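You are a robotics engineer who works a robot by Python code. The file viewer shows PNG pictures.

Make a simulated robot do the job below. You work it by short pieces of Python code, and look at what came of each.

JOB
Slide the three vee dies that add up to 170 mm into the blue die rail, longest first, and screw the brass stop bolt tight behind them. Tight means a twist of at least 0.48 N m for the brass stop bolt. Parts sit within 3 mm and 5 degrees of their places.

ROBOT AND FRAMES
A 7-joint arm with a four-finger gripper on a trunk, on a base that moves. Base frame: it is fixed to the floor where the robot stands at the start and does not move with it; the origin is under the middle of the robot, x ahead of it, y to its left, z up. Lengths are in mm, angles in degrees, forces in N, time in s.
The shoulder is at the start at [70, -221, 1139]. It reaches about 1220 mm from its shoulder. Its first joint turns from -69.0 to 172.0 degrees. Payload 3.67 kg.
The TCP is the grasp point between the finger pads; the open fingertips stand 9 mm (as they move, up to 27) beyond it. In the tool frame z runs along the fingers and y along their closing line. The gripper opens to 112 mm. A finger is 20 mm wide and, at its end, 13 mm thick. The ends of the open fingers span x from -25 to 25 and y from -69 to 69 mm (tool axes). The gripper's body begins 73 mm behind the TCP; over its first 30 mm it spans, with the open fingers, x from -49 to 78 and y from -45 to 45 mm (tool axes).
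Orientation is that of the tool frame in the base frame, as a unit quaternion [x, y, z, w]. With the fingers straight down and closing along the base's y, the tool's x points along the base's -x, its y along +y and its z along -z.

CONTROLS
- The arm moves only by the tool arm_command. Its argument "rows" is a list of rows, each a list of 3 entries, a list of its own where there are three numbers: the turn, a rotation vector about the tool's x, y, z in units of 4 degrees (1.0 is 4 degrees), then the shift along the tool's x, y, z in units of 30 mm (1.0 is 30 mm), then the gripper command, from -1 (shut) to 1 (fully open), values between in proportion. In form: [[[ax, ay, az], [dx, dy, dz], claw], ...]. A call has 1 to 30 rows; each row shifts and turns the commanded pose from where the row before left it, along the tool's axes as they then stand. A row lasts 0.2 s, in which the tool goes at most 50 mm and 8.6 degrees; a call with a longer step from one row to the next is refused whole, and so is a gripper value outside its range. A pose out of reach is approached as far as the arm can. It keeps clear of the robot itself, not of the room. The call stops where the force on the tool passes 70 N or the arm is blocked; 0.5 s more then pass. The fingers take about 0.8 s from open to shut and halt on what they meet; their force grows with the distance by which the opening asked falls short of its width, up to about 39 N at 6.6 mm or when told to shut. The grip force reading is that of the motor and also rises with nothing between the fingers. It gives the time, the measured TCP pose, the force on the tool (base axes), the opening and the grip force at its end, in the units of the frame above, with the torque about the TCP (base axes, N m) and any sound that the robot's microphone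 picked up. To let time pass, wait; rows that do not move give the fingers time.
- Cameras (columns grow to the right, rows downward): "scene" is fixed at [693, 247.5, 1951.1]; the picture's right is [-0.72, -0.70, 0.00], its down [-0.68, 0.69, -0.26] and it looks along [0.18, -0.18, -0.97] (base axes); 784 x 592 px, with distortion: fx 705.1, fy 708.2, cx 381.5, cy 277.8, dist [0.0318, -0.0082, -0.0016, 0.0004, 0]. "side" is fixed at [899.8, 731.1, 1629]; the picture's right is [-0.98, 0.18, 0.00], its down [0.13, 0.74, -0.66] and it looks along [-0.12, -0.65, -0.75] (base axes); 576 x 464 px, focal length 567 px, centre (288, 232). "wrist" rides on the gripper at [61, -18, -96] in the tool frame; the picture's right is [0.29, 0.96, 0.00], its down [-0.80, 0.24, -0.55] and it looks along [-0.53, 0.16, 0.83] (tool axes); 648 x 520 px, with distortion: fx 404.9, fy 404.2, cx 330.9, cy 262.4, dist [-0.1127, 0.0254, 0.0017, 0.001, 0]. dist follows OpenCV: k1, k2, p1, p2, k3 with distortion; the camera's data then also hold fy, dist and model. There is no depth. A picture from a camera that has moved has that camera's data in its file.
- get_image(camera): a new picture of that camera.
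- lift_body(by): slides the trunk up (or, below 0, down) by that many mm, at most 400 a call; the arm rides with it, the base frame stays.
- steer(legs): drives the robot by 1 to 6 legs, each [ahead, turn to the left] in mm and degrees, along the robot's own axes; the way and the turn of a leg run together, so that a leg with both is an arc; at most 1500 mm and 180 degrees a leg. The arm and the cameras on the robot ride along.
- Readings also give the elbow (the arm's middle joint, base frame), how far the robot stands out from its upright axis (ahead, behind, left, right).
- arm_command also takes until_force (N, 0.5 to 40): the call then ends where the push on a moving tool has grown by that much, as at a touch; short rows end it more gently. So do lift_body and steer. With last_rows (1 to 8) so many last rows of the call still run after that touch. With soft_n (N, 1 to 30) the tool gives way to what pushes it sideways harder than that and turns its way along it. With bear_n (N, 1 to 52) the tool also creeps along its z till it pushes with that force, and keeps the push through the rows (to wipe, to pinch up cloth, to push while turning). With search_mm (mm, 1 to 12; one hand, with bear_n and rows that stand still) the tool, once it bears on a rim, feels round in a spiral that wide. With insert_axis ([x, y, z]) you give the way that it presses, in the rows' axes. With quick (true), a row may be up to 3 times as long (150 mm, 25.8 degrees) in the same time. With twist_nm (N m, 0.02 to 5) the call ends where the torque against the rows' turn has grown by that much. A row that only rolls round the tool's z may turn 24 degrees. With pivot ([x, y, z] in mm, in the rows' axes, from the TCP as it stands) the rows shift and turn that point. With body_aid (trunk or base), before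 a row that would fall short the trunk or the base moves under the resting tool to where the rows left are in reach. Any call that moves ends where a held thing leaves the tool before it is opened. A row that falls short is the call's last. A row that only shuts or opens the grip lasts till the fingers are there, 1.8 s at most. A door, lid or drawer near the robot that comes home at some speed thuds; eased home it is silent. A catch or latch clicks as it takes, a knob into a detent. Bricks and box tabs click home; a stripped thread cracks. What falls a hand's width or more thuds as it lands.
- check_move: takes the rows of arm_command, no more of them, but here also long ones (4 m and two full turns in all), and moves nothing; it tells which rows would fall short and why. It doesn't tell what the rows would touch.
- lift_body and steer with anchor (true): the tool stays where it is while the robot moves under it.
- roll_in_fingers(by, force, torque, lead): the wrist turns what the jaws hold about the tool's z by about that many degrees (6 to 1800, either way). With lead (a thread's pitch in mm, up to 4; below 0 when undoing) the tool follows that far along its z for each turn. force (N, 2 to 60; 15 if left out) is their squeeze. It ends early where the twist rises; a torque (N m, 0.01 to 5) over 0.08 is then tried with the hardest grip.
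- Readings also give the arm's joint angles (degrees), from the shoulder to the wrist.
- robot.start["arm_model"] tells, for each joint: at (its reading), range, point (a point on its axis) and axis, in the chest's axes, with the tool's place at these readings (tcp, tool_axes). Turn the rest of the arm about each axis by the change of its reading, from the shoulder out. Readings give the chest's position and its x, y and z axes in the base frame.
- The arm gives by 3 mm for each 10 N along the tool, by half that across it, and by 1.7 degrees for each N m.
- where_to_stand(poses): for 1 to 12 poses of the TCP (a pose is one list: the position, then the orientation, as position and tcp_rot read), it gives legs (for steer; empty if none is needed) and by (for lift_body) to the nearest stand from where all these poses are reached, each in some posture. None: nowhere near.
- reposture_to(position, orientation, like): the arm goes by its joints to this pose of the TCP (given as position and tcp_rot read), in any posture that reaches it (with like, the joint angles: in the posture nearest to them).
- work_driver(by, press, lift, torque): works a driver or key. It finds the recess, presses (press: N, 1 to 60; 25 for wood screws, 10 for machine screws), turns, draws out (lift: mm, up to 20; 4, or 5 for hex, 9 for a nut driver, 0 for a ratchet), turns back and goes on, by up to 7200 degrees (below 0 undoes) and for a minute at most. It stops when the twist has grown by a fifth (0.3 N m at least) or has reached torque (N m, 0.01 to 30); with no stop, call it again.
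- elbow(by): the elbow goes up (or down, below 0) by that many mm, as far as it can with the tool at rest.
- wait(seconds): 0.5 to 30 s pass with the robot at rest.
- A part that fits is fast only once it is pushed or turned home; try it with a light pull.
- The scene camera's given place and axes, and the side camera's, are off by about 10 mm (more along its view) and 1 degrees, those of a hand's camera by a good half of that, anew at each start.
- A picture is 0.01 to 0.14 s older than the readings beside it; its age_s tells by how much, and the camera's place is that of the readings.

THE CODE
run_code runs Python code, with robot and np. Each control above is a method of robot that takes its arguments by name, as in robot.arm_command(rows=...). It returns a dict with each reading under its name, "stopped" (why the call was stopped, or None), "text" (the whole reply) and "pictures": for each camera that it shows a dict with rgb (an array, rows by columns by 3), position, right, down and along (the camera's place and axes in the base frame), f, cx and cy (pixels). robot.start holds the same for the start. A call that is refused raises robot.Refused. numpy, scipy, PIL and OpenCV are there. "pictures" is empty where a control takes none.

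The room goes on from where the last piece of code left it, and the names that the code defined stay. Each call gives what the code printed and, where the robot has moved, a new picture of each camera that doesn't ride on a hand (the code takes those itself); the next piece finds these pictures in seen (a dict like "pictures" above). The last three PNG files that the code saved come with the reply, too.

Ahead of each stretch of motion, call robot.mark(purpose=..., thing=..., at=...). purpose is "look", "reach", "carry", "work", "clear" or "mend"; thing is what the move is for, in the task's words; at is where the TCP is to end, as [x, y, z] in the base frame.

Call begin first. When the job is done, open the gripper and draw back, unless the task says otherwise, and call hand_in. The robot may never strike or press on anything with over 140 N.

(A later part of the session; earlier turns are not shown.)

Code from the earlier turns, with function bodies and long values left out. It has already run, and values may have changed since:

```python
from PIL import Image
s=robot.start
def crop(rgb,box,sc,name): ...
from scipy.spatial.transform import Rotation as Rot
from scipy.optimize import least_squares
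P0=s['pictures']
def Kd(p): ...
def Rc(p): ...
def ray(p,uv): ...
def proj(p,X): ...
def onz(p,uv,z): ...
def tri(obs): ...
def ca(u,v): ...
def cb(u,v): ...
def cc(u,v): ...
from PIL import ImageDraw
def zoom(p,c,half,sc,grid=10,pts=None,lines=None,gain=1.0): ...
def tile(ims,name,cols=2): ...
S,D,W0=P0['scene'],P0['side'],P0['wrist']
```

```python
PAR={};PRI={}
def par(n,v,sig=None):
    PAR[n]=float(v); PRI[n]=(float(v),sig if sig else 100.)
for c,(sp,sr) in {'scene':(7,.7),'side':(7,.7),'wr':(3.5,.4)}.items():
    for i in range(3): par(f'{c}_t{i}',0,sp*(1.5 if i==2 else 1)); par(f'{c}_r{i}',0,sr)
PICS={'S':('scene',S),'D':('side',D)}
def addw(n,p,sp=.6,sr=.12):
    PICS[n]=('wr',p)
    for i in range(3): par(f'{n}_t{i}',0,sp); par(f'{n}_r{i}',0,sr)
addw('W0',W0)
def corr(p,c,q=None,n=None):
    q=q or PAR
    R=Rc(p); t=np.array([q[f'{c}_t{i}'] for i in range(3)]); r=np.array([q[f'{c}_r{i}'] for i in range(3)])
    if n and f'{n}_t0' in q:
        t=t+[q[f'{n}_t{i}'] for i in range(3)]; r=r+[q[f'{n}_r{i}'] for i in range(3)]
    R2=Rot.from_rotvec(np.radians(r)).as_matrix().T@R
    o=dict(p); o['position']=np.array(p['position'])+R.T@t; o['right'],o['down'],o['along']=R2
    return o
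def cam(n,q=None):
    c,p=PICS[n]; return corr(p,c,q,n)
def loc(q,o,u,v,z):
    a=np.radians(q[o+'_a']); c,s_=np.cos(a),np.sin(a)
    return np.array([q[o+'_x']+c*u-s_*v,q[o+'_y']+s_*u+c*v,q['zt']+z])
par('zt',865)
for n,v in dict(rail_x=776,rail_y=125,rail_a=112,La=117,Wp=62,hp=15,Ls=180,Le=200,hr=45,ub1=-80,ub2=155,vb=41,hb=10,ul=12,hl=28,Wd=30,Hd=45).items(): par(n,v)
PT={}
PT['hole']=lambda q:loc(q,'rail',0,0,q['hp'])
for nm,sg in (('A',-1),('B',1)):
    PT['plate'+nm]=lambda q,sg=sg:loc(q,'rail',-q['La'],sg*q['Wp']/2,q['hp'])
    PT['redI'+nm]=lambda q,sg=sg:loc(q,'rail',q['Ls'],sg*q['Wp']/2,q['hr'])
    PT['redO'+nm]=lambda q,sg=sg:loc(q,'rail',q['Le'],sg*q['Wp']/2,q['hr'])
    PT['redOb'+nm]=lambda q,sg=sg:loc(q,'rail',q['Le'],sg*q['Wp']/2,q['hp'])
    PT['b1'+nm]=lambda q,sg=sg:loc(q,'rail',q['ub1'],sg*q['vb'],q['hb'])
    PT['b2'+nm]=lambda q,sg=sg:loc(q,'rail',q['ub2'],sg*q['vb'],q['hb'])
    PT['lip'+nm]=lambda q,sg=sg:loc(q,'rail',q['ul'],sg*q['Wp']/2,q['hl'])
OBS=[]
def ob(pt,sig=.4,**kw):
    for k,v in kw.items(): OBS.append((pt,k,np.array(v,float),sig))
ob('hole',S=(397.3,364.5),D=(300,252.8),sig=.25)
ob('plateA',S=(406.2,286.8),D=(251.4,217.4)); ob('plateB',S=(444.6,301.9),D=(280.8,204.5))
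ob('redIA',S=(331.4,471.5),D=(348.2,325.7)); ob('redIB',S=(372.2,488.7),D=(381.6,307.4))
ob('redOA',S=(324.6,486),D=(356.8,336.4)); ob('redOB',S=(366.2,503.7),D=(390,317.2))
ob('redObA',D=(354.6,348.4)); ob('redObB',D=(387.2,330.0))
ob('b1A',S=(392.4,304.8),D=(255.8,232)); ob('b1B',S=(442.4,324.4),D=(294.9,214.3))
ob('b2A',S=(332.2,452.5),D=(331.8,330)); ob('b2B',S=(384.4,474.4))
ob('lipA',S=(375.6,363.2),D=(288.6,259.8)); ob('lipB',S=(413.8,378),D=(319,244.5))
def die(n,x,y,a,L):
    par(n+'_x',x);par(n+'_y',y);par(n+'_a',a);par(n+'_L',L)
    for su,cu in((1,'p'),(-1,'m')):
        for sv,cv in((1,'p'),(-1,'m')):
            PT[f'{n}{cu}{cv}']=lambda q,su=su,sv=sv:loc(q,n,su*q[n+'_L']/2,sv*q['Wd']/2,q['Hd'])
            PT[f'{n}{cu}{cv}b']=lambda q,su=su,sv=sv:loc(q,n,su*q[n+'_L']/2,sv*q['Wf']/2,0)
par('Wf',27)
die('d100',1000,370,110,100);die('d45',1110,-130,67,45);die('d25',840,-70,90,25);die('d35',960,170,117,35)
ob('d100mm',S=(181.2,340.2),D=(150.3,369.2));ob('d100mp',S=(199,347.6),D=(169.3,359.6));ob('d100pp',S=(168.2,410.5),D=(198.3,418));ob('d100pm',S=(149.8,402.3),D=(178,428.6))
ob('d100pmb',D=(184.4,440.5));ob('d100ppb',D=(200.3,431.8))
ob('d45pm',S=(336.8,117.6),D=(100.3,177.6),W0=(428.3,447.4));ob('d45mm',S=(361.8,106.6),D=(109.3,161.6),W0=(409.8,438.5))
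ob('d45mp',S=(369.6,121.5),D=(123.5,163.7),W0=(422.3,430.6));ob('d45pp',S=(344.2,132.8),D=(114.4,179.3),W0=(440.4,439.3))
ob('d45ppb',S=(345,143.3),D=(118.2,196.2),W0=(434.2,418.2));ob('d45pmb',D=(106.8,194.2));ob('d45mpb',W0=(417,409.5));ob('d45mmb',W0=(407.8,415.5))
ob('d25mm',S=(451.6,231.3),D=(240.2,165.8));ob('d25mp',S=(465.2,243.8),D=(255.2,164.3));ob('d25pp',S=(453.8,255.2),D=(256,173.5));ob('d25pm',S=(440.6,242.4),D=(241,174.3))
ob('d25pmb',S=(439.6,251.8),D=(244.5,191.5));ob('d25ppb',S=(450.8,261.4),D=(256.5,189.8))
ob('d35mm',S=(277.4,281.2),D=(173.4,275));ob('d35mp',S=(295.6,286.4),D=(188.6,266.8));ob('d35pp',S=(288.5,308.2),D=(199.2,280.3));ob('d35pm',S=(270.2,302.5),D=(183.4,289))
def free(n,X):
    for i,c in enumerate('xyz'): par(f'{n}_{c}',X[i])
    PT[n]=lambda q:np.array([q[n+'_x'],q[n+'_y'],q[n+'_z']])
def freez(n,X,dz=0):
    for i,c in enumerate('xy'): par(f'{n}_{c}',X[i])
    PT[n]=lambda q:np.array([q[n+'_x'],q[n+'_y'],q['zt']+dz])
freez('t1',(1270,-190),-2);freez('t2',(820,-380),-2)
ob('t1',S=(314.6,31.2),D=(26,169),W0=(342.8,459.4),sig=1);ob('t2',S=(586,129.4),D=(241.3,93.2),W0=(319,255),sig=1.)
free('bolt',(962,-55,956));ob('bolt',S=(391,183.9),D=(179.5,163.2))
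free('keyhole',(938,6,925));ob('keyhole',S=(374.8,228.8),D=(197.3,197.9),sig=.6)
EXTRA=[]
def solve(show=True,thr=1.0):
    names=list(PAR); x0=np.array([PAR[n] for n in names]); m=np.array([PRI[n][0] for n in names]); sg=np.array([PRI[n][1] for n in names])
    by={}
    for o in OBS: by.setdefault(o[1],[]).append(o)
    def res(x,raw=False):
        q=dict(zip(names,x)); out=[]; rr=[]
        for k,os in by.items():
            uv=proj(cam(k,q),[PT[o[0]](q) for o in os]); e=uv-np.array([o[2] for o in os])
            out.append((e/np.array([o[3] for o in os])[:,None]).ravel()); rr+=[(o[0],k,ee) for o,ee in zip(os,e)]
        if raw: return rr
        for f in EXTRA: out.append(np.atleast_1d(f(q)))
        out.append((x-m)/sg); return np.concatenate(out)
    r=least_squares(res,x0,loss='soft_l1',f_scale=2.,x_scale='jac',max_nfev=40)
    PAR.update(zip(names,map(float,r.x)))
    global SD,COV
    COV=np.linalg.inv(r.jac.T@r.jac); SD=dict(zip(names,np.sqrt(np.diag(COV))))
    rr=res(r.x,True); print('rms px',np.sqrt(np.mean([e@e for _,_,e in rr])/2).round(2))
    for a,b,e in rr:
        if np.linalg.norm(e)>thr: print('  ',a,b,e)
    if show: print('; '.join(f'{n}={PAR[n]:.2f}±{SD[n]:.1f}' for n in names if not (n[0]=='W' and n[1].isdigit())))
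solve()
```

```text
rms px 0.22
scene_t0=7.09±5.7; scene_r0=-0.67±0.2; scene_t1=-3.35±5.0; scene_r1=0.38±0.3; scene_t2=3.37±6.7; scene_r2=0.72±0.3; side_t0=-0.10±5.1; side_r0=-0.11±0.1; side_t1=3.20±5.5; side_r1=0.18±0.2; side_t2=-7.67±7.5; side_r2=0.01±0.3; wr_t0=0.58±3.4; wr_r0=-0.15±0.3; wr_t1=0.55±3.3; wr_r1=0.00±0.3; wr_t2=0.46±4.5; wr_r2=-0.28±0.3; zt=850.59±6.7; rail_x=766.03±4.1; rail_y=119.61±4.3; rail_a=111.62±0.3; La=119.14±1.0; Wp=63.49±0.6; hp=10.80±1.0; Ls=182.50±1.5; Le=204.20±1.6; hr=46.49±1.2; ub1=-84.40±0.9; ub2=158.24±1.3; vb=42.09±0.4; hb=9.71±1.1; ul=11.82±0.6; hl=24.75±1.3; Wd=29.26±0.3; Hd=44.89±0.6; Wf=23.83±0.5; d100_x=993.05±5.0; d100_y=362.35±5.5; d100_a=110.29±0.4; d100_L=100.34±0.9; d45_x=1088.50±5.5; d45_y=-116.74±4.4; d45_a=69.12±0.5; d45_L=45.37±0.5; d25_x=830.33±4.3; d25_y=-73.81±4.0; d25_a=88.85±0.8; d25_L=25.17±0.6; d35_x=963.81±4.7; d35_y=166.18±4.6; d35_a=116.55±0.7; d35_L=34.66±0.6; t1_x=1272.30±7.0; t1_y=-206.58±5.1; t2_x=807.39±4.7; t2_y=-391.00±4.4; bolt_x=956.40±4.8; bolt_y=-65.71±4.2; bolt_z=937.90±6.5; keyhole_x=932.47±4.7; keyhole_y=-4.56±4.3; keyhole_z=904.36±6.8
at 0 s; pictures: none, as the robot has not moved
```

```python
def Ryaw(a):
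    a=np.radians(a); x=np.array([np.cos(a),np.sin(a),0]); z=np.array([0,0,-1.]); return Rot.from_matrix(np.c_[x,np.cross(z,x),z])
def pose(p,a): return [float(v) for v in p]+[float(v) for v in Ryaw(a).as_quat()]
poses=[pose((993,362,880),110),pose((993,362,980),110),pose((785,73,890),112),pose((717,243,890),112),pose((1088,-117,880),69),pose((1088,-117,1080),69),pose((830,-74,880),89),pose((956,-66,920),112),pose((932,-5,1100),112),pose((766,120,1100),112)]
print(robot.where_to_stand(poses=poses))
AM=s['arm_model']
def fk(j,chest=(0,0,1138),head=0,allp=False):
    R=np.eye(3);t=np.zeros(3);pts=[]
    for i in range(7):
        ax=np.array(AM['axis'][i]);ax/=np.linalg.norm(ax);p=np.array(AM['point'][i])
        pts.append(R@p+t)
        Ri=Rot.from_rotvec(ax*np.radians(j[i]-AM['at'][i])).as_matrix()
        t=t+R@(p-Ri@p);R=R@Ri
    H=Rot.from_euler('z',head,degrees=True).as_matrix()
    T=H@(R@np.array(AM['tcp'])+t)+chest
    if allp: return np.array([H@p+chest for p in pts]+[T])
    return T,H@R@np.array(AM['tool_axes']).T
print(fk(s['joint angles'],allp=True))
for nm,a,b in [('hA',(384.5,180),(181,135.3)),('hB',(364.6,229),(198.7,161.5)),('flange',(390.6,198.6),(184.2,188.2)),('st1',(412.7,190.8),(193,176)),('st2',(352.7,244.3),(192,226)),('st3',(385.4,256.3),(220,213.5))]:
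    print(nm,*tri([(cam('S'),a),(cam('D'),b)]))
print(onz(cam('D'),(489,351),PAR['zt']),onz(cam('S'),(102.5,472.5),PAR['zt']),onz(cam('S'),(335,172),PAR['zt']+45))
```

```text
{'stopped': None, 'text': 'legs: [[0.0, 14.0], [309.2, 0.0], [0.0, -14.0]]\nby: 0.0', 'legs': [[0.0, 14.0], [309.2, 0.0], [0.0, -14.0]], 'by': 0.0, 'pictures': {}}
[[  69.9  -135.8  1138.1 ]
 [  69.9  -221.1  1138.2 ]
 [ 102.57 -220.2  1290.71]
 [ 210.9  -234.33 1639.83]
 [ 343.82 -303.85 1590.59]
 [ 586.95 -439.56 1420.21]
 [ 586.97 -439.64 1365.21]
 [ 587.05 -439.59 1198.71]]
hA [ 943.98  -37.72 1023.19] [0.6, 0.6]
hB [ 917.45   31.99 1020.41] [1.7, 1.7]
flange [956.4  -66.28 873.82] [0.0, 0.0]
st1 [ 938.85 -101.09  871.31] [1.3, 1.3]
st2 [948.43  30.31 869.54] [0.1, 0.1]
st3 [896.04   9.18 870.95] [0.6, 0.6]
[513.12 356.24 850.59] [976.25 538.61 850.59] [1046.24  -31.39  895.59]
at 0 s; pictures: scene, side
```

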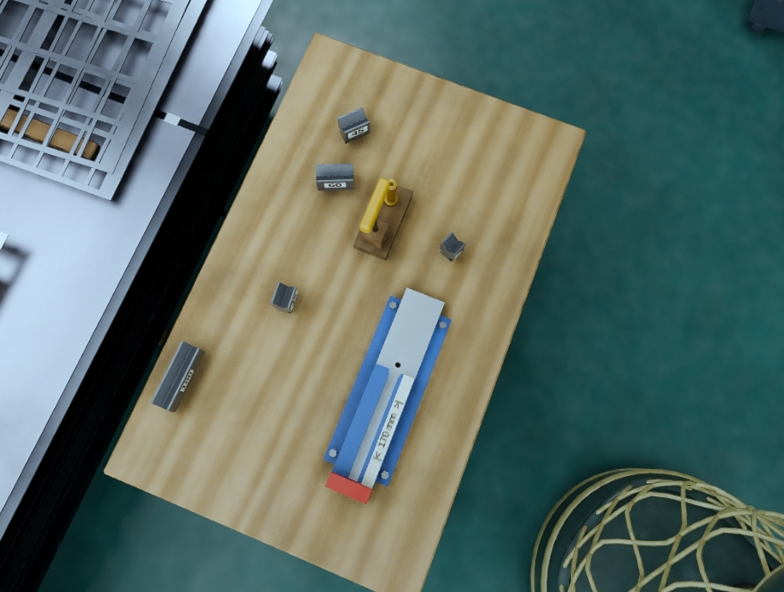

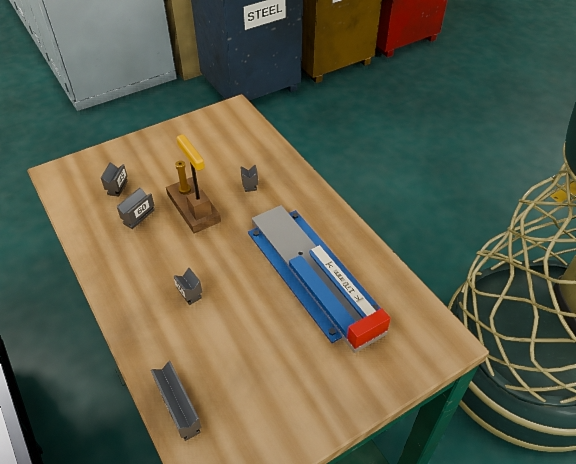

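```python
def show(r):
    global last
    last=r
    R=Rot.from_quat(r['tcp_rot']).as_matrix()
    print('t',r['clock'],'stop:',r['stopped'],'| p',r['position'],'yaw %.2f'%np.degrees(np.arctan2(R[1,0],R[0,0])),'z',(np.degrees(R[:2,2])).round(2),'F',r['contact_force'],'T',r['wrist_torque'],'open',r['opening'],'gf',r['gripper_force'],{k:v for k,v in r.items() if k not in s})
robot.mark(purpose='reach',thing='100 mm vee die',at=[993,362,900])
r=robot.steer(legs=[[120,40]]);show(r);print(r['text'])
def wpic(name=None):
    r=robot.get_image(camera='wrist'); p=r['pictures']['wrist']
    p['tcp']=np.array(last['position']);p['rot']=np.array(last['tcp_rot'])
    if name: Image.fromarray(p['rgb']).resize((1296,1040),Image.BICUBIC).save(name)
    return p
W1=wpic('a.png')
```

```text
t 2.5 stop: None | p [844.7, 80.4, 1197.8] yaw -140.12 z [-0.22 -0.08] F [0.8, 0.3, 0.0] T [-0.04, 0.0, 0.01] open 112.2 gf 0.0 {}
clock: 2.5
position: [844.7, 80.4, 1197.8]
tcp_rot: [-0.341, 0.94, 0.0, -0.002]
contact_force: [0.8, 0.3, 0.0]
wrist_torque: [-0.04, 0.0, 0.01]
opening: 112.2
gripper_force: 0.0
joint angles: [167.9, -0.2, -26.3, 110.8, 6.5, -58.5, -29.1]
elbow: [421.7, -4.3, 1639.3]
trunk travel left (down, up): [-587.0, 253.0]
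robot x, y, heading: [109.1, 40.5, 40.1]
stands out: [655.0, 280.0, 300.0, 519.0]
chest position: [111.2, 40.0, 1138.8]
chest axes: [[0.7671, 0.6416, -0.0007], [-0.6416, 0.7671, 0.0003], [0.0007, 0.0002, 1.0]]
at 3 s; pictures: scene, side, a.png
```

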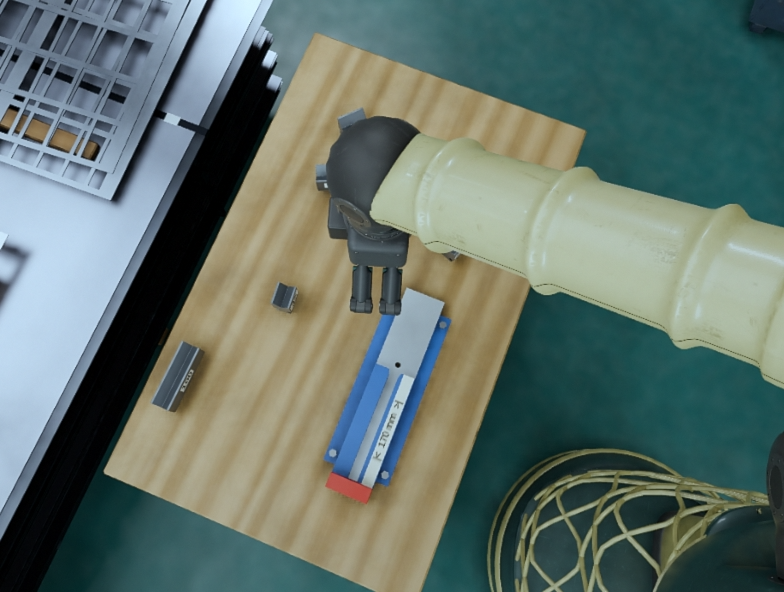

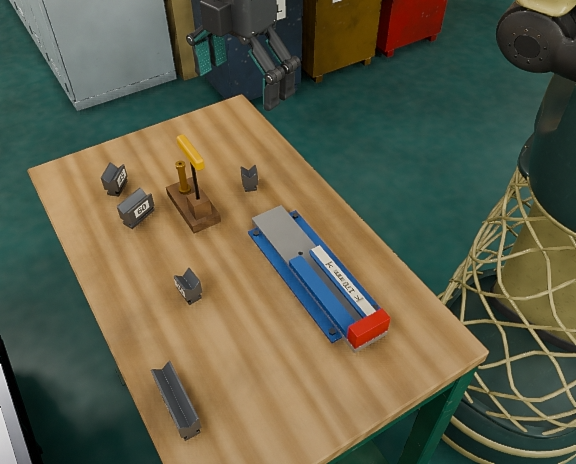

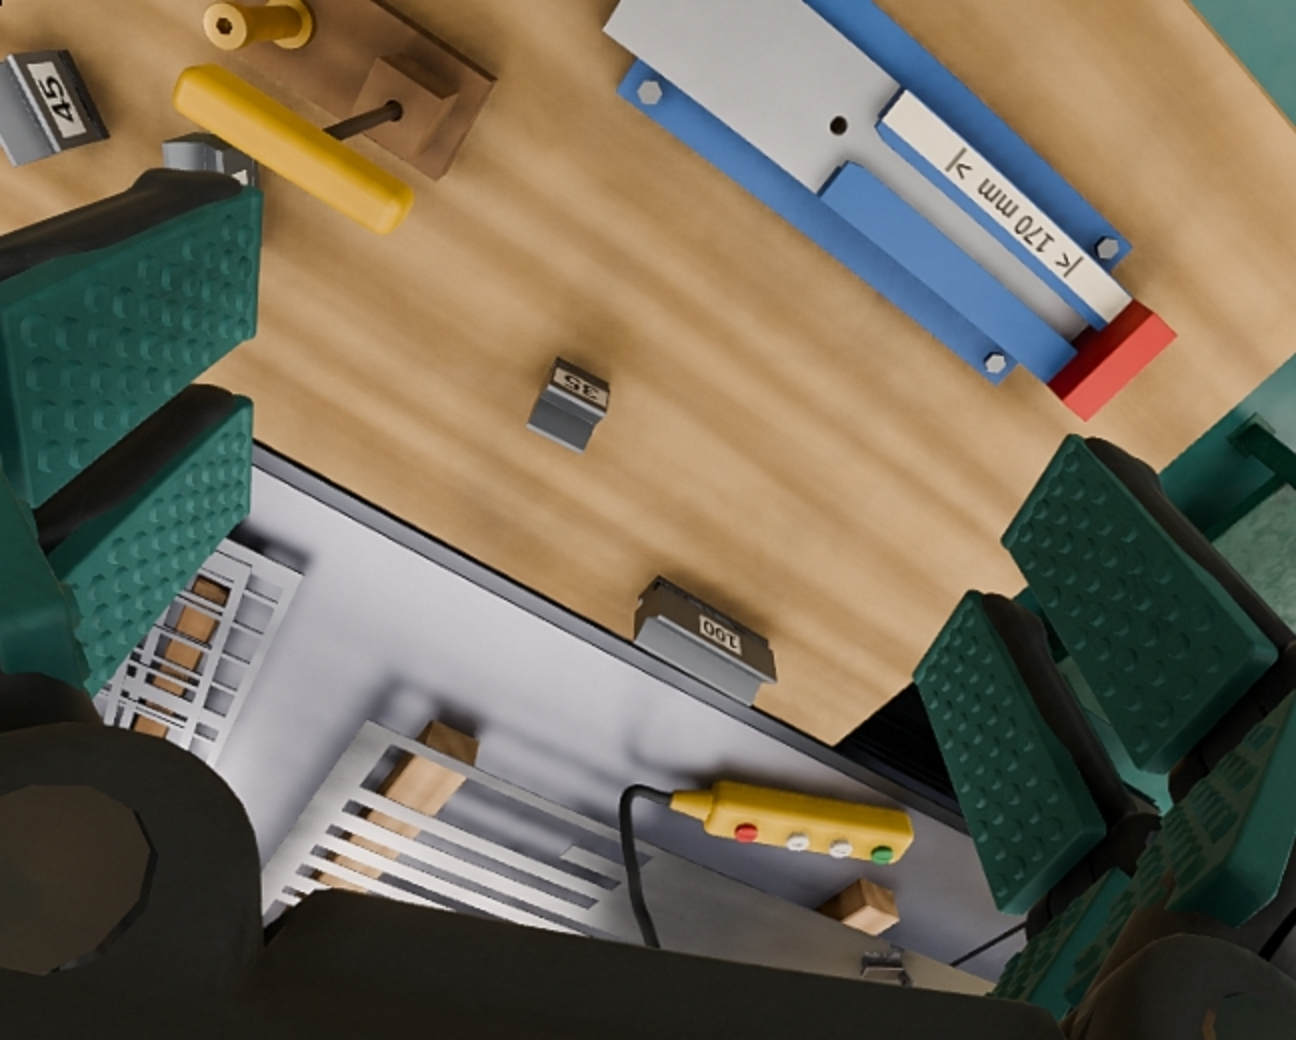

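```python
addw('W1',W1)
print({k:v for k,v in W1.items() if k!='rgb'})
R=Rot.from_quat(W1['rot']).as_matrix(); print(R.T@(W1['position']-W1['tcp']),Rc(W1)@R*100)
R=Rot.from_quat(s['tcp_rot']).as_matrix(); print(R.T@(W0['position']-s['position']),Rc(W0)@R*100)
seen1=dict(seen)
def pp(n): return proj(cam(n),[f(PAR) for f in PT.values()])
tile([zoom(W1,c,40,6,pts=pp('W1')) for c in [(325,40),(435,70),(530,150),(555,180),(284,200),(352,320)]],'a.png',3)
tile([zoom(W1,(130,65),(130,65),5.5,pts=pp('W1'))],'b.png',1)
tile([zoom(seen['side'],(245,60),60,6,gain=1.6),zoom(seen['scene'],(372,260),60,6,gain=1.6)],'c.png')
```

```text
{'position': array([ 810. ,   27.4, 1294.9]), 'right': array([-0.83,  0.55,  0.  ]), 'down': array([0.46, 0.7 , 0.55]), 'along': array([ 0.3 ,  0.46, -0.83]), 'f': 404.9, 'cx': 330.9, 'cy': 262.4, 'fy': 404.2, 'dist': array([-0.11,  0.03,  0.  ,  0.  ,  0.  ]), 'model': 'radial', 'age_s': 0.124, 'tcp': array([ 844.7,   80.4, 1197.8]), 'rot': array([-0.34,  0.94,  0.  , -0.  ])}
[ 60.98 -18.29 -96.9 ] [[ 28.76  95.77   0.13]
 [-79.59  23.98 -55.59]
 [-53.27  15.88  83.13]]
[ 60.13 -19.18 -94.98] [[ 28.72  95.79   0.11]
 [-79.6   23.92 -55.6 ]
 [-53.28  15.88  83.12]]
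at 3 s; pictures: a.png, b.png, c.png
```

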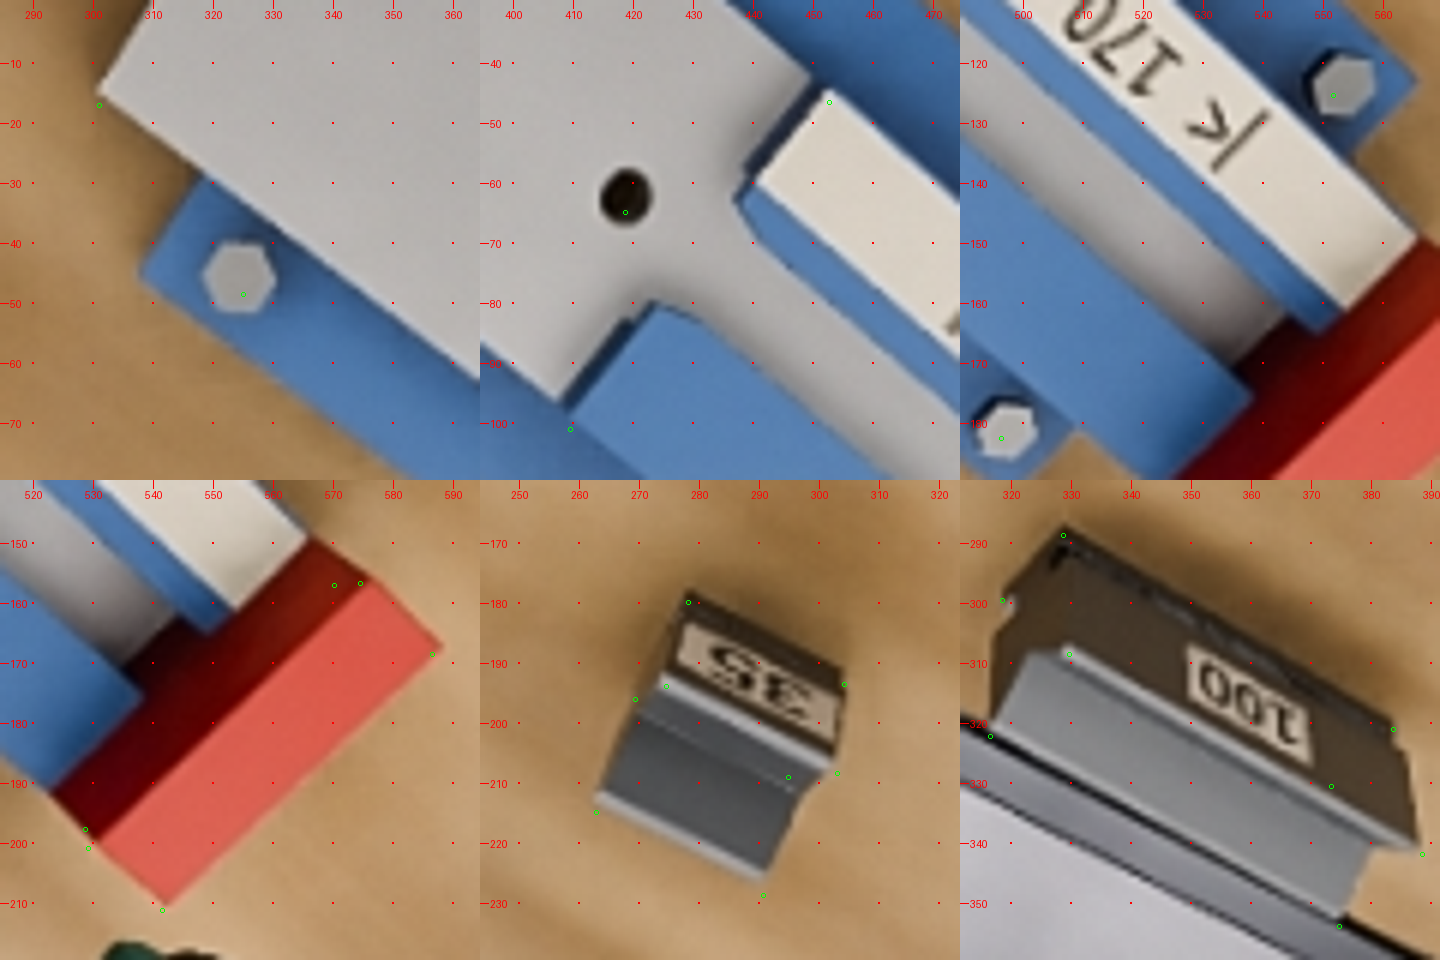

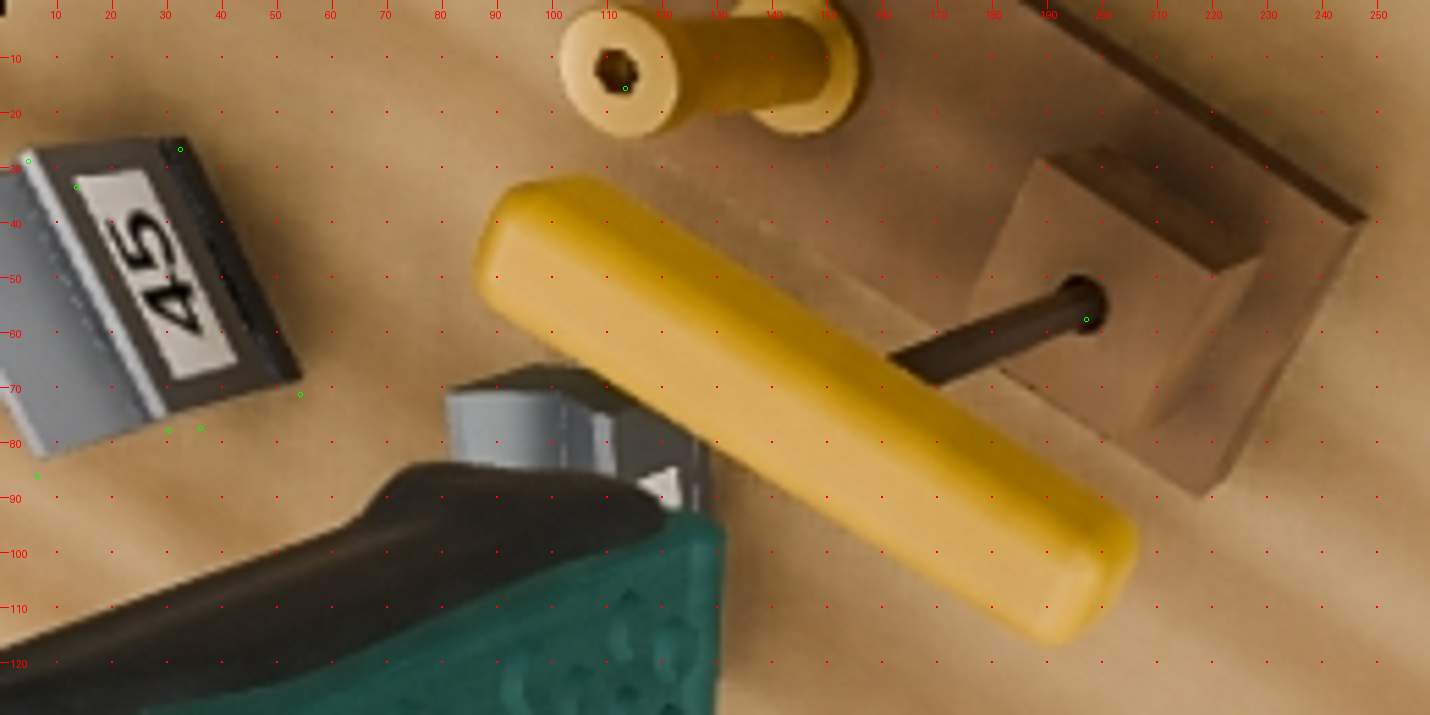

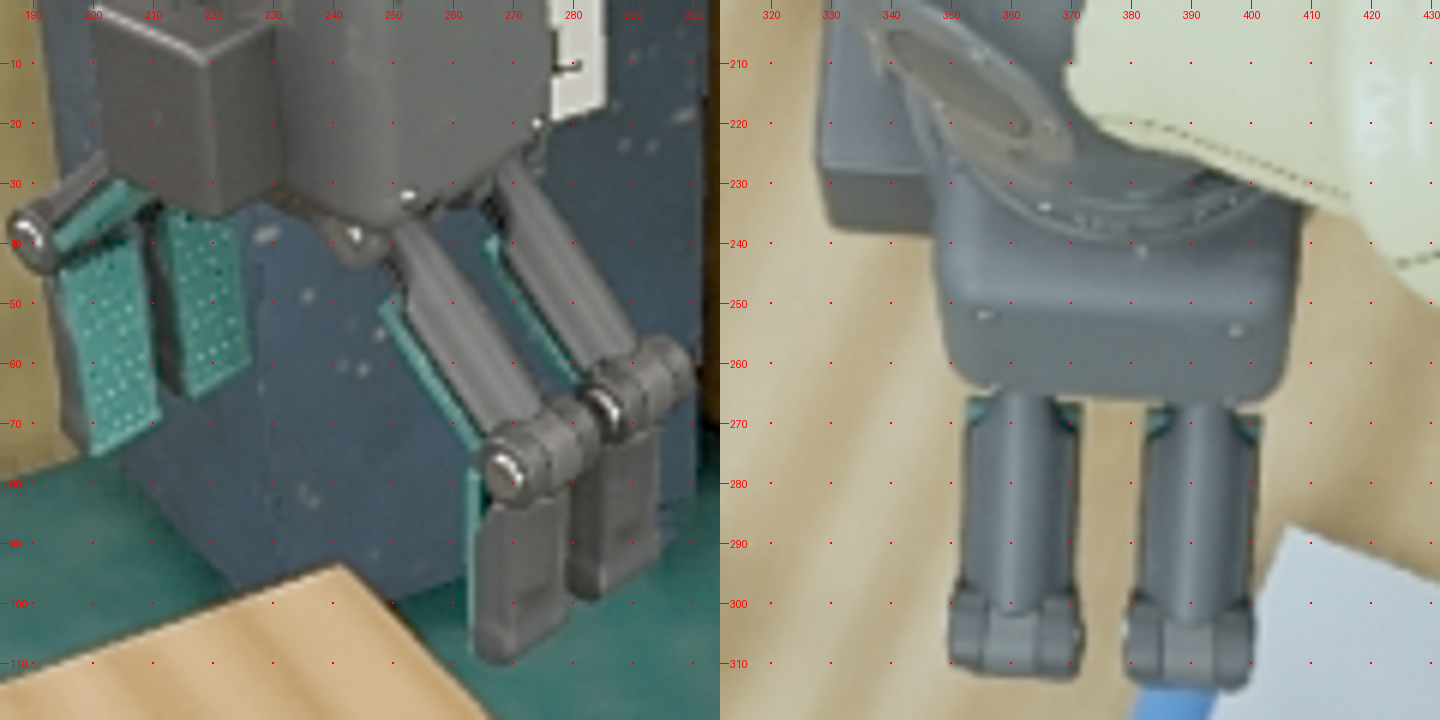

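```python
for k,v in dict(plateA=(300.4,14.8),b1A=(324.4,45.6),hole=(418.8,62.3),lipB=(452.7,44),lipA=(409.2,98.6),b2B=(553.6,123.7),b2A=(497.4,181.2),redIB=(576.6,155.6),redOB=(588.4,167.4),redIA=(530.3,199.7),redOA=(542.3,210.4),
  d35mp=(274.4,191.6),d35pp=(302.6,206.4),d35mm=(262.3,213),d35pm=(290.4,226.7),d35mpb=(278.2,177.7),d35ppb=(304.4,191.4),d100mp=(329.4,306.8),d100pp=(388.4,340.6),d100mm=(316,321),d100pm=(374.6,353.2),d100mpb=(328.7,286.8),d100ppb=(383.7,319.4),
  d45mp=(5.2,26.6),d45pp=(30.2,74.8),d45pm=(7,83),d45mpb=(33.2,24.4),d45ppb=(54.7,68.4),bolt=(111.8,12.6),keyhole=(196.2,54.8)).items(): ob(k,W1=v)
solve()
tile([zoom(W0,(115,135),55,6,gain=1.6),zoom(W0,(110,235),55,6,gain=1.6),zoom(W0,(525,255),55,6,gain=1.6),zoom(W0,(480,325),55,6,gain=1.6)],'a.png')
```

```text
rms px 0.22
scene_t0=6.52±4.4; scene_r0=-0.62±0.2; scene_t1=-5.79±4.1; scene_r1=0.37±0.2; scene_t2=4.14±4.7; scene_r2=0.67±0.2; side_t0=-2.44±4.0; side_r0=-0.13±0.1; side_t1=2.11±4.2; side_r1=0.13±0.2; side_t2=-6.73±5.0; side_r2=-0.02±0.2; wr_t0=1.85±3.0; wr_r0=-0.29±0.1; wr_t1=1.10±3.0; wr_r1=-0.46±0.2; wr_t2=1.74±3.9; wr_r2=-0.57±0.2; zt=849.82±4.9; rail_x=769.01±3.1; rail_y=117.39±2.8; rail_a=111.68±0.2; La=119.08±0.8; Wp=63.65±0.4; hp=11.06±0.8; Ls=182.82±1.1; Le=204.39±1.2; hr=47.03±0.8; ub1=-84.55±0.6; ub2=158.49±1.0; vb=42.08±0.3; hb=9.98±0.8; ul=11.78±0.4; hl=24.74±0.9; Wd=29.38±0.3; Hd=45.16±0.4; Wf=23.89±0.4; d100_x=995.87±4.0; d100_y=360.47±3.8; d100_a=110.38±0.3; d100_L=100.34±0.6; d45_x=1091.88±4.6; d45_y=-118.82±3.9; d45_a=69.19±0.4; d45_L=45.00±0.4; d25_x=833.46±3.5; d25_y=-76.05±3.1; d25_a=88.88±0.8; d25_L=25.12±0.5; d35_x=966.67±3.8; d35_y=164.31±3.4; d35_a=116.57±0.5; d35_L=34.68±0.4; t1_x=1276.36±5.8; t1_y=-208.75±4.9; t2_x=810.95±4.1; t2_y=-393.32±3.9; bolt_x=959.63±4.0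; bolt_y=-68.00±3.4; bolt_z=937.27±4.8; keyhole_x=935.55±3.8; keyhole_y=-6.64±3.3; keyhole_z=903.83±5.0
at 3 s; pictures: a.png
```

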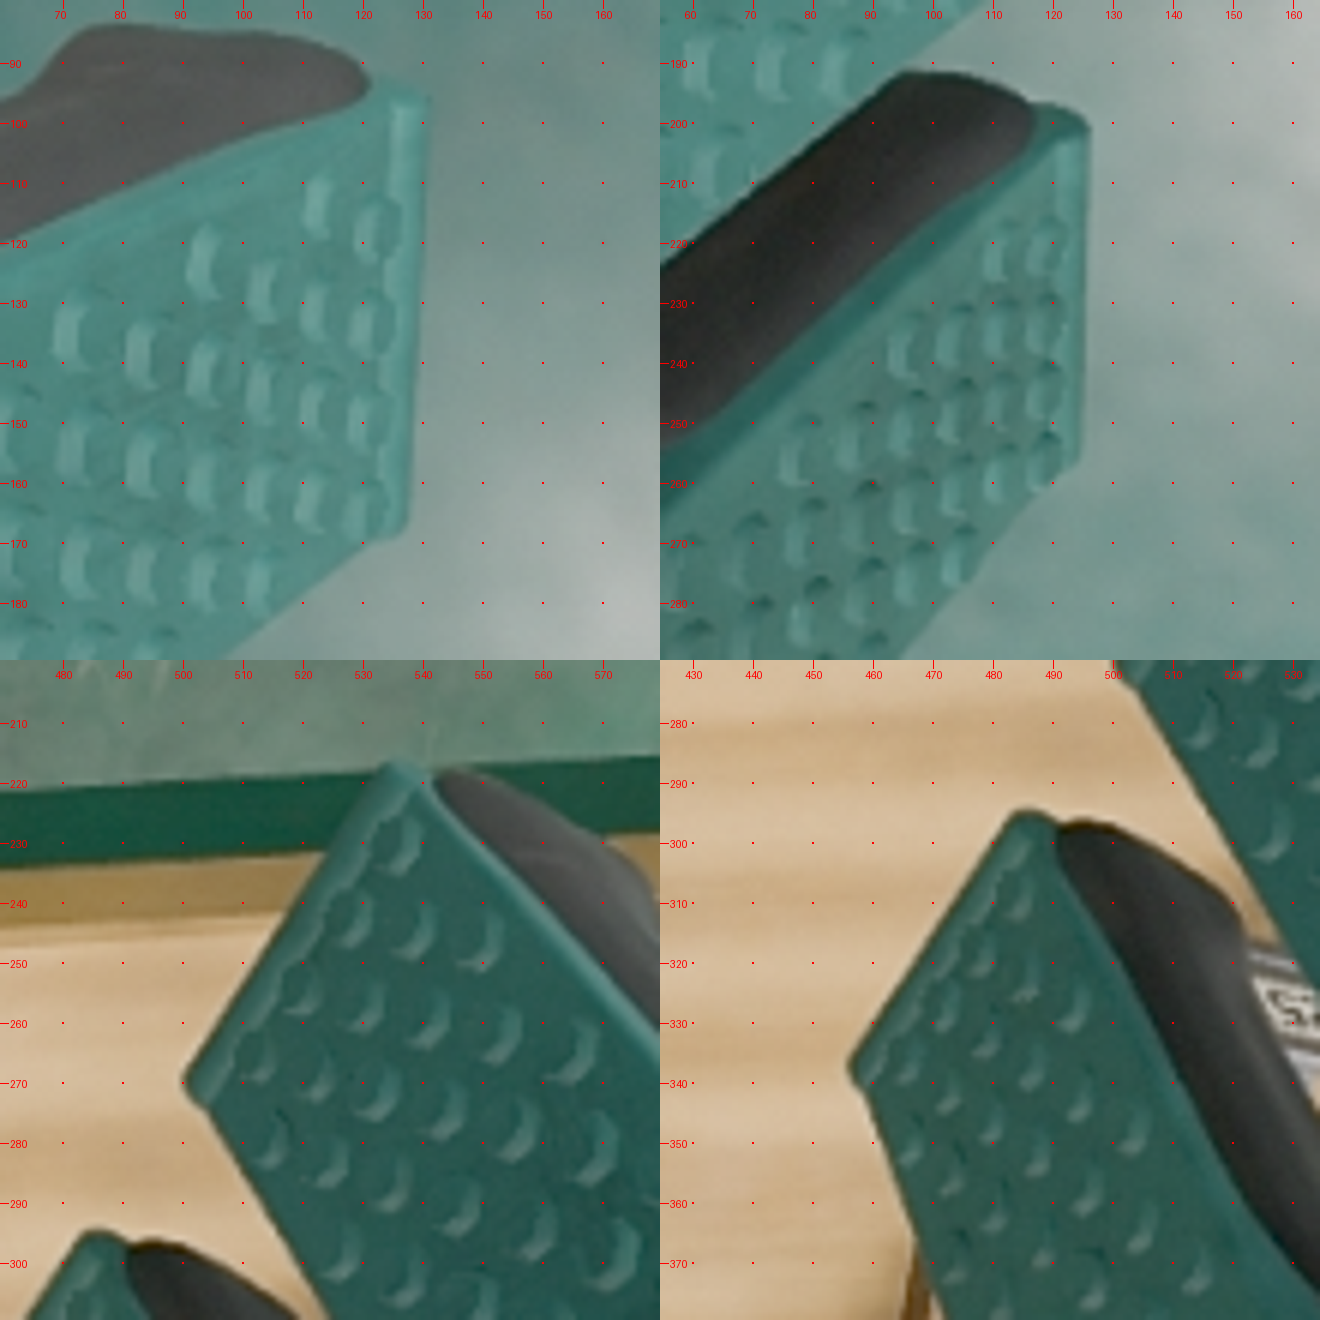

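```python
WT=dict(W0); WT['position']=np.array([60.8,-18.2,-96.]); WT['right'],WT['down'],WT['along']=np.array([[.2874,.9578,.0012],[-.7960,.2395,-.5560],[-.5327,.1588,.8312]])
PICS['T']=('wr',WT)
par('fx1',25,.5);par('fx0',5,.7);par('fy',56.5,.5);par('fz',8.8,.7)
for nm,xk,sx,sy,uv in [('fa','fx1',1,-1,(131.3,95.5)),('fb','fx0',1,-1,(127.6,168)),('fc','fx0',-1,-1,(126.3,200.5)),('fd','fx1',-1,-1,(124.4,257)),('fe','fx1',1,1,(534.5,215.5)),('ff','fx0',1,1,(499.5,270)),('fg','fx0',-1,1,(484,293.7)),('fh','fx1',-1,1,(455.3,337.5))]:
    PT[nm]=lambda q,xk=xk,sx=sx,sy=sy:np.array([sx*q[xk],sy*q['fy'],q['fz']]); ob(nm,T=uv,sig=1.)
solve()
def claw(o): return float(np.clip(o/112*2-1,-1,1))
def cur(): return np.array(last['position'],float),Rot.from_quat(last['tcp_rot'])
def mkrows(p0,R0,seq):
    rows=[]
    for p,R,o in seq:
        rows.append([[float(v) for v in np.degrees((R0.inv()*R).as_rotvec())/4],[float(v) for v in R0.inv().apply(np.array(p)-p0)/30],claw(o)]); p0,R0=np.array(p,float),R
    return rows
from scipy.interpolate import BSpline
def path(p0,R0,ctrl,R1,o,step=42,astep=8,rot=(0,1),ease=True):
    C=np.array([p0]+list(ctrl),float);k=min(2,len(C)-1)
    kn=np.r_[[0]*k,np.linspace(0,1,len(C)-k+1),[1]*k]
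    X=BSpline(kn,C,k)(np.linspace(0,1,400));L=np.r_[0,np.cumsum(np.linalg.norm(np.diff(X,axis=0),axis=1))]
    rv=(R0.inv()*R1).as_rotvec();A=np.degrees(np.linalg.norm(rv))/(rot[1]-rot[0])
    for n in range(1,60):
        w=np.ones(n)
        if ease and n>=4: w[0]=w[-1]=.5
        w/=w.sum()
        if w.max()*L[-1]<=step and w.max()*A<=astep: break
    out=[]
    for f in np.cumsum(w):
        p=np.array([np.interp(f*L[-1],L,X[:,i]) for i in range(3)])
        g=np.clip((f-rot[0])/(rot[1]-rot[0]),0,1)
        out.append((p,R0*Rot.from_rotvec(rv*g),o(f) if callable(o) else o))
    return out
g=loc(PAR,'d100',0,0,0)
seq=path(*cur(),[g+[0,0,260],g+[0,0,125]],Ryaw(PAR['d100_a']),60)
rows=mkrows(*cur(),seq);print(len(rows),g)
print(robot.check_move(rows=rows)['text'])
```

```text
rms px 0.22
scene_t0=5.49±3.8; scene_r0=-0.66±0.2; scene_t1=-3.72±3.5; scene_r1=0.35±0.2; scene_t2=6.32±3.4; scene_r2=0.59±0.1; side_t0=-0.65±2.5; side_r0=-0.13±0.1; side_t1=4.71±2.4; side_r1=0.10±0.1; side_t2=-5.99±3.7; side_r2=-0.09±0.1; wr_t0=3.88±0.4; wr_r0=-0.26±0.1; wr_t1=1.66±0.5; wr_r1=-0.36±0.2; wr_t2=4.45±1.1; wr_r2=-0.60±0.1; zt=848.47±2.3; rail_x=768.18±1.1; rail_y=119.93±1.1; rail_a=111.75±0.1; La=118.90±0.7; Wp=63.57±0.4; hp=11.11±0.8; Ls=182.56±0.9; Le=204.10±1.0; hr=47.08±0.8; ub1=-84.43±0.5; ub2=158.28±0.8; vb=42.02±0.3; hb=10.04±0.8; ul=11.76±0.4; hl=24.77±0.9; Wd=29.33±0.2; Hd=45.10±0.4; Wf=23.87±0.4; d100_x=994.43±1.7; d100_y=362.96±2.1; d100_a=110.45±0.2; d100_L=100.21±0.6; d45_x=1090.87±1.9; d45_y=-115.50±1.3; d45_a=69.27±0.3; d45_L=44.93±0.3; d25_x=832.80±1.2; d25_y=-73.17±1.0; d25_a=88.98±0.8; d25_L=25.09±0.5; d35_x=965.52±1.4; d35_y=167.03±1.3; d35_a=116.64±0.4; d35_L=34.63±0.3; t1_x=1275.06±3.0; t1_y=-204.94±2.2; t2_x=810.84±1.7; t2_y=-389.93±1.7; bolt_x=958.80±1.4; bolt_y=-64.94±1.1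; bolt_z=935.82±2.3; keyhole_x=934.66±1.4; keyhole_y=-3.71±1.0; keyhole_z=902.43±2.6; fx1=25.19±0.2; fx0=5.04±0.2; fy=56.52±0.4; fz=8.74±0.7
15 [994.43 362.96 848.47]
every row is in reach
at 3 s; pictures: scene, side
```

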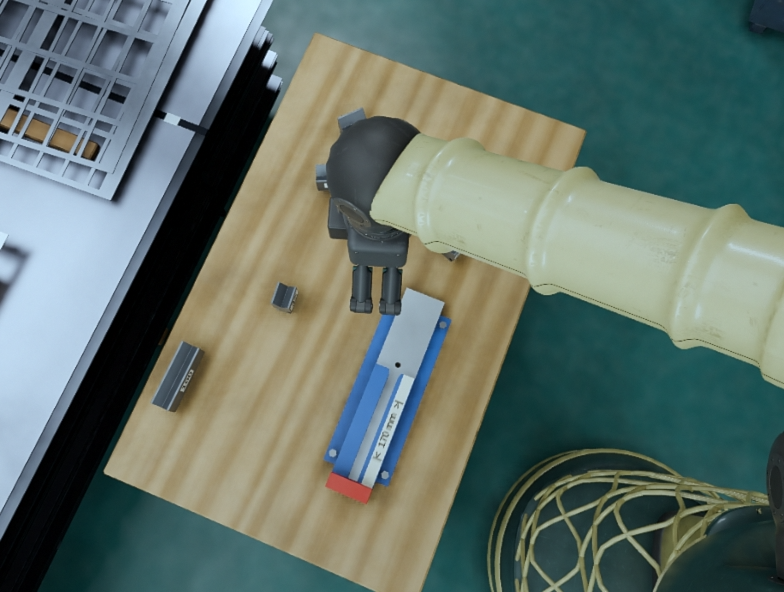

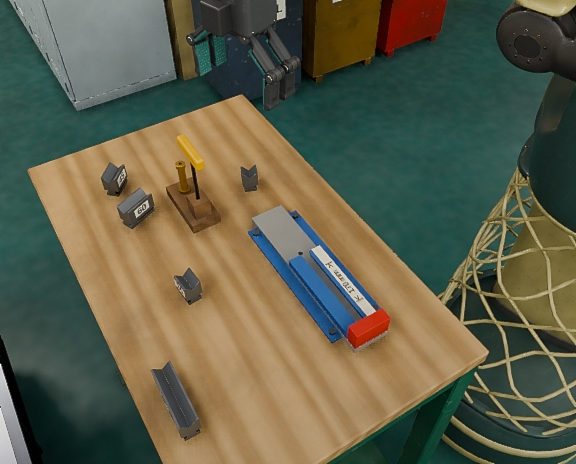

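```python
robot.mark(purpose='reach',thing='100 mm vee die',at=[994,363,893])
r=robot.arm_command(rows=rows);show(r);print(seq[-1][0],r['joint angles'],r['chest position'],r['elbow'])
CMD=(seq[-1][0],seq[-1][1])
W2=wpic('a.png');addw('W2',W2)
def camtcp(p):
    R=Rot.from_quat(p['rot']).as_matrix(); return p['position']-R@WT['position']
print(camtcp(W2))
```

```text
t 6.0 stop: None | p [994.5, 361.2, 974.7] yaw 110.52 z [0.13 0.19] F [-0.6, -0.6, 0.2] T [-0.01, -0.01, 0.01] open 60.0 gf 0.1 {"joints allow a turn about the tool's z of": [70.0, -310.0]}
[994.43 362.96 973.47] [126.4, -12.4, -29.3, 78.5, 36.1, -59.1, 79.6] [110.6, 40.2, 1138.8] [577.5, 262.9, 1415.5]
[993.38 359.65 975.62]
at 6 s; pictures: scene, side, a.png
```

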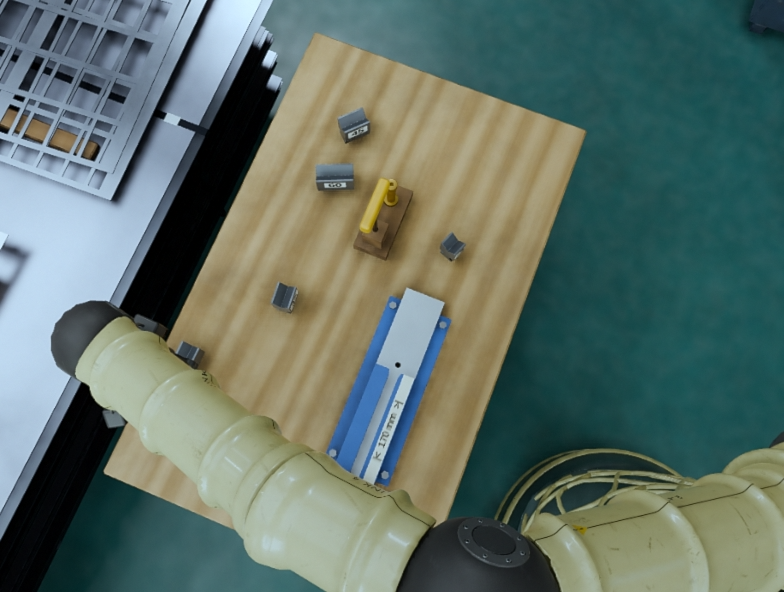

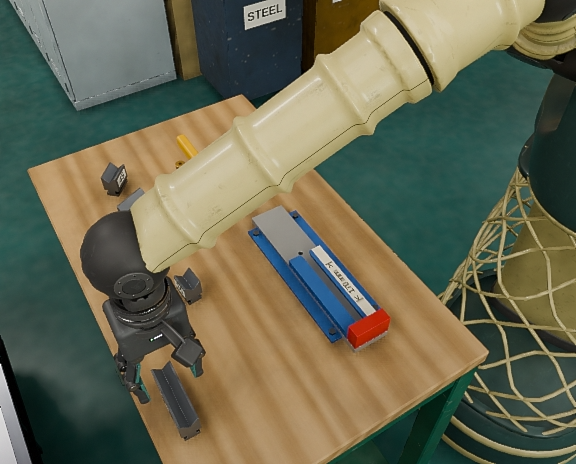

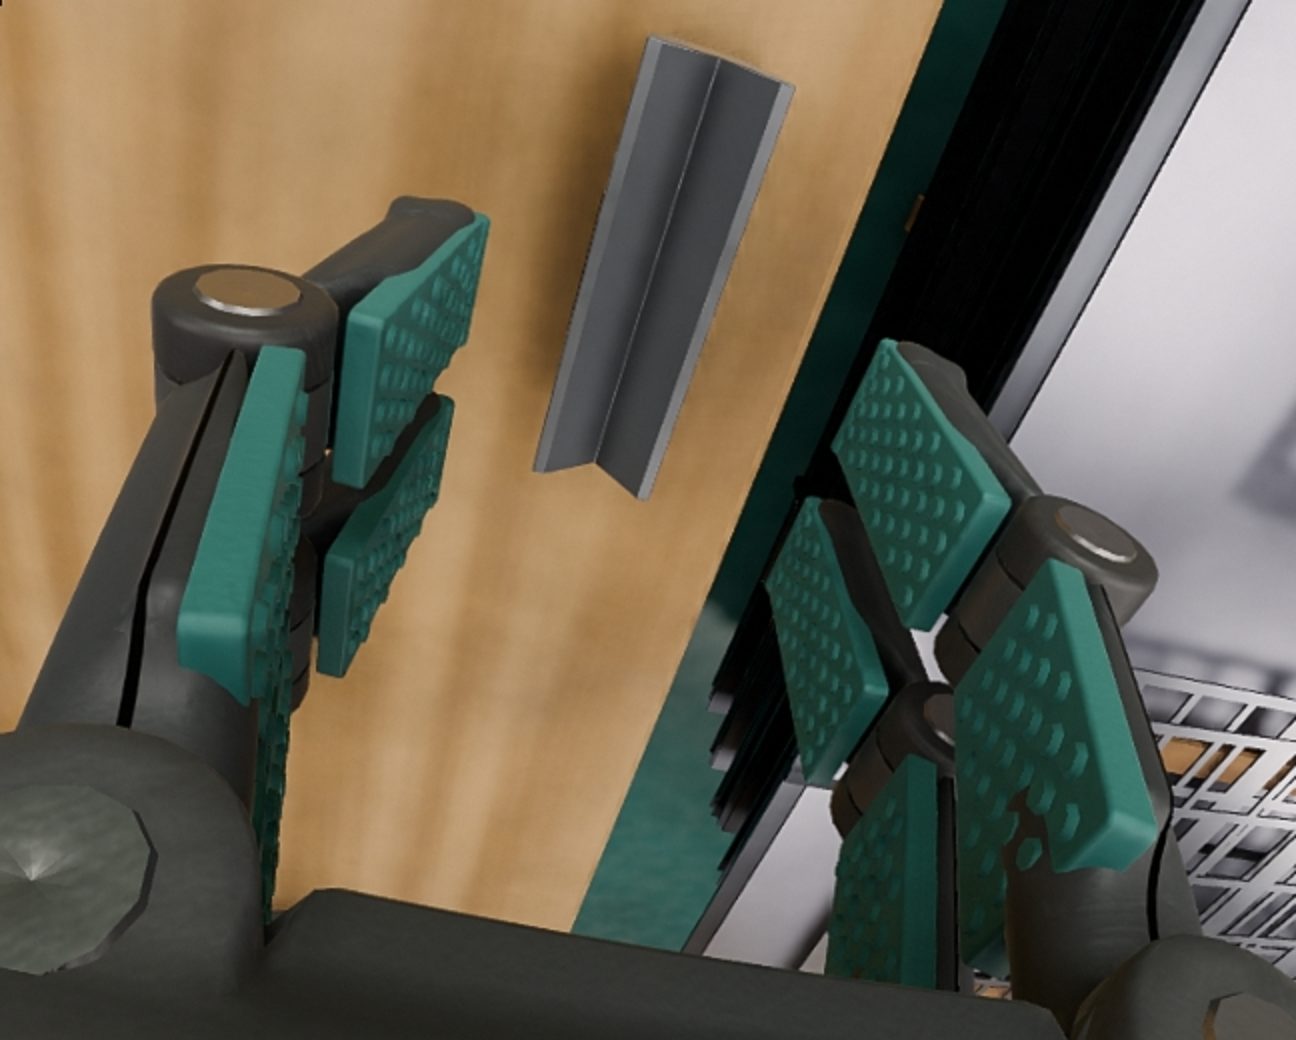

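```python
def ppn(n,keys): return proj(cam(n),[PT[k](PAR) for k in keys])
k100=['d100pp','d100pm','d100mp','d100mm']
print(ppn('W2',k100))
tile([zoom(W2,(360,35),(50,30),7,pts=ppn('W2',k100)),zoom(W2,(296,235),(50,30),7,pts=ppn('W2',k100))],'a.png')
tile([zoom(W2,(230,140),45,7,gain=1.4),zoom(W2,(215,220),45,7,gain=1.4),zoom(W2,(435,198),45,7,gain=1.6),zoom(W2,(400,272),45,7,gain=1.6)],'b.png')
def fkr(r):
    T,R=fk(r['joint angles'],chest=(0,0,0)); A=np.array(r['chest axes']).T
    return A@T+r['chest position'],A@R
print(fkr(r)[0],fkr(s)[0])
for i in range(2):
    rr=robot.get_image(camera='wrist'); print(rr['pictures']['wrist']['position'],rr['text'])
```

```text
[[333.45  19.58]
 [404.65  44.26]
 [273.82 234.66]
 [329.81 249.42]]
[993.9  361.22 975.57] [ 586.26 -440.32 1198.48]
[ 954.8  409.9 1071.7] taken
[ 954.8  409.9 1071.7] taken
at 6 s; pictures: a.png, b.png
```

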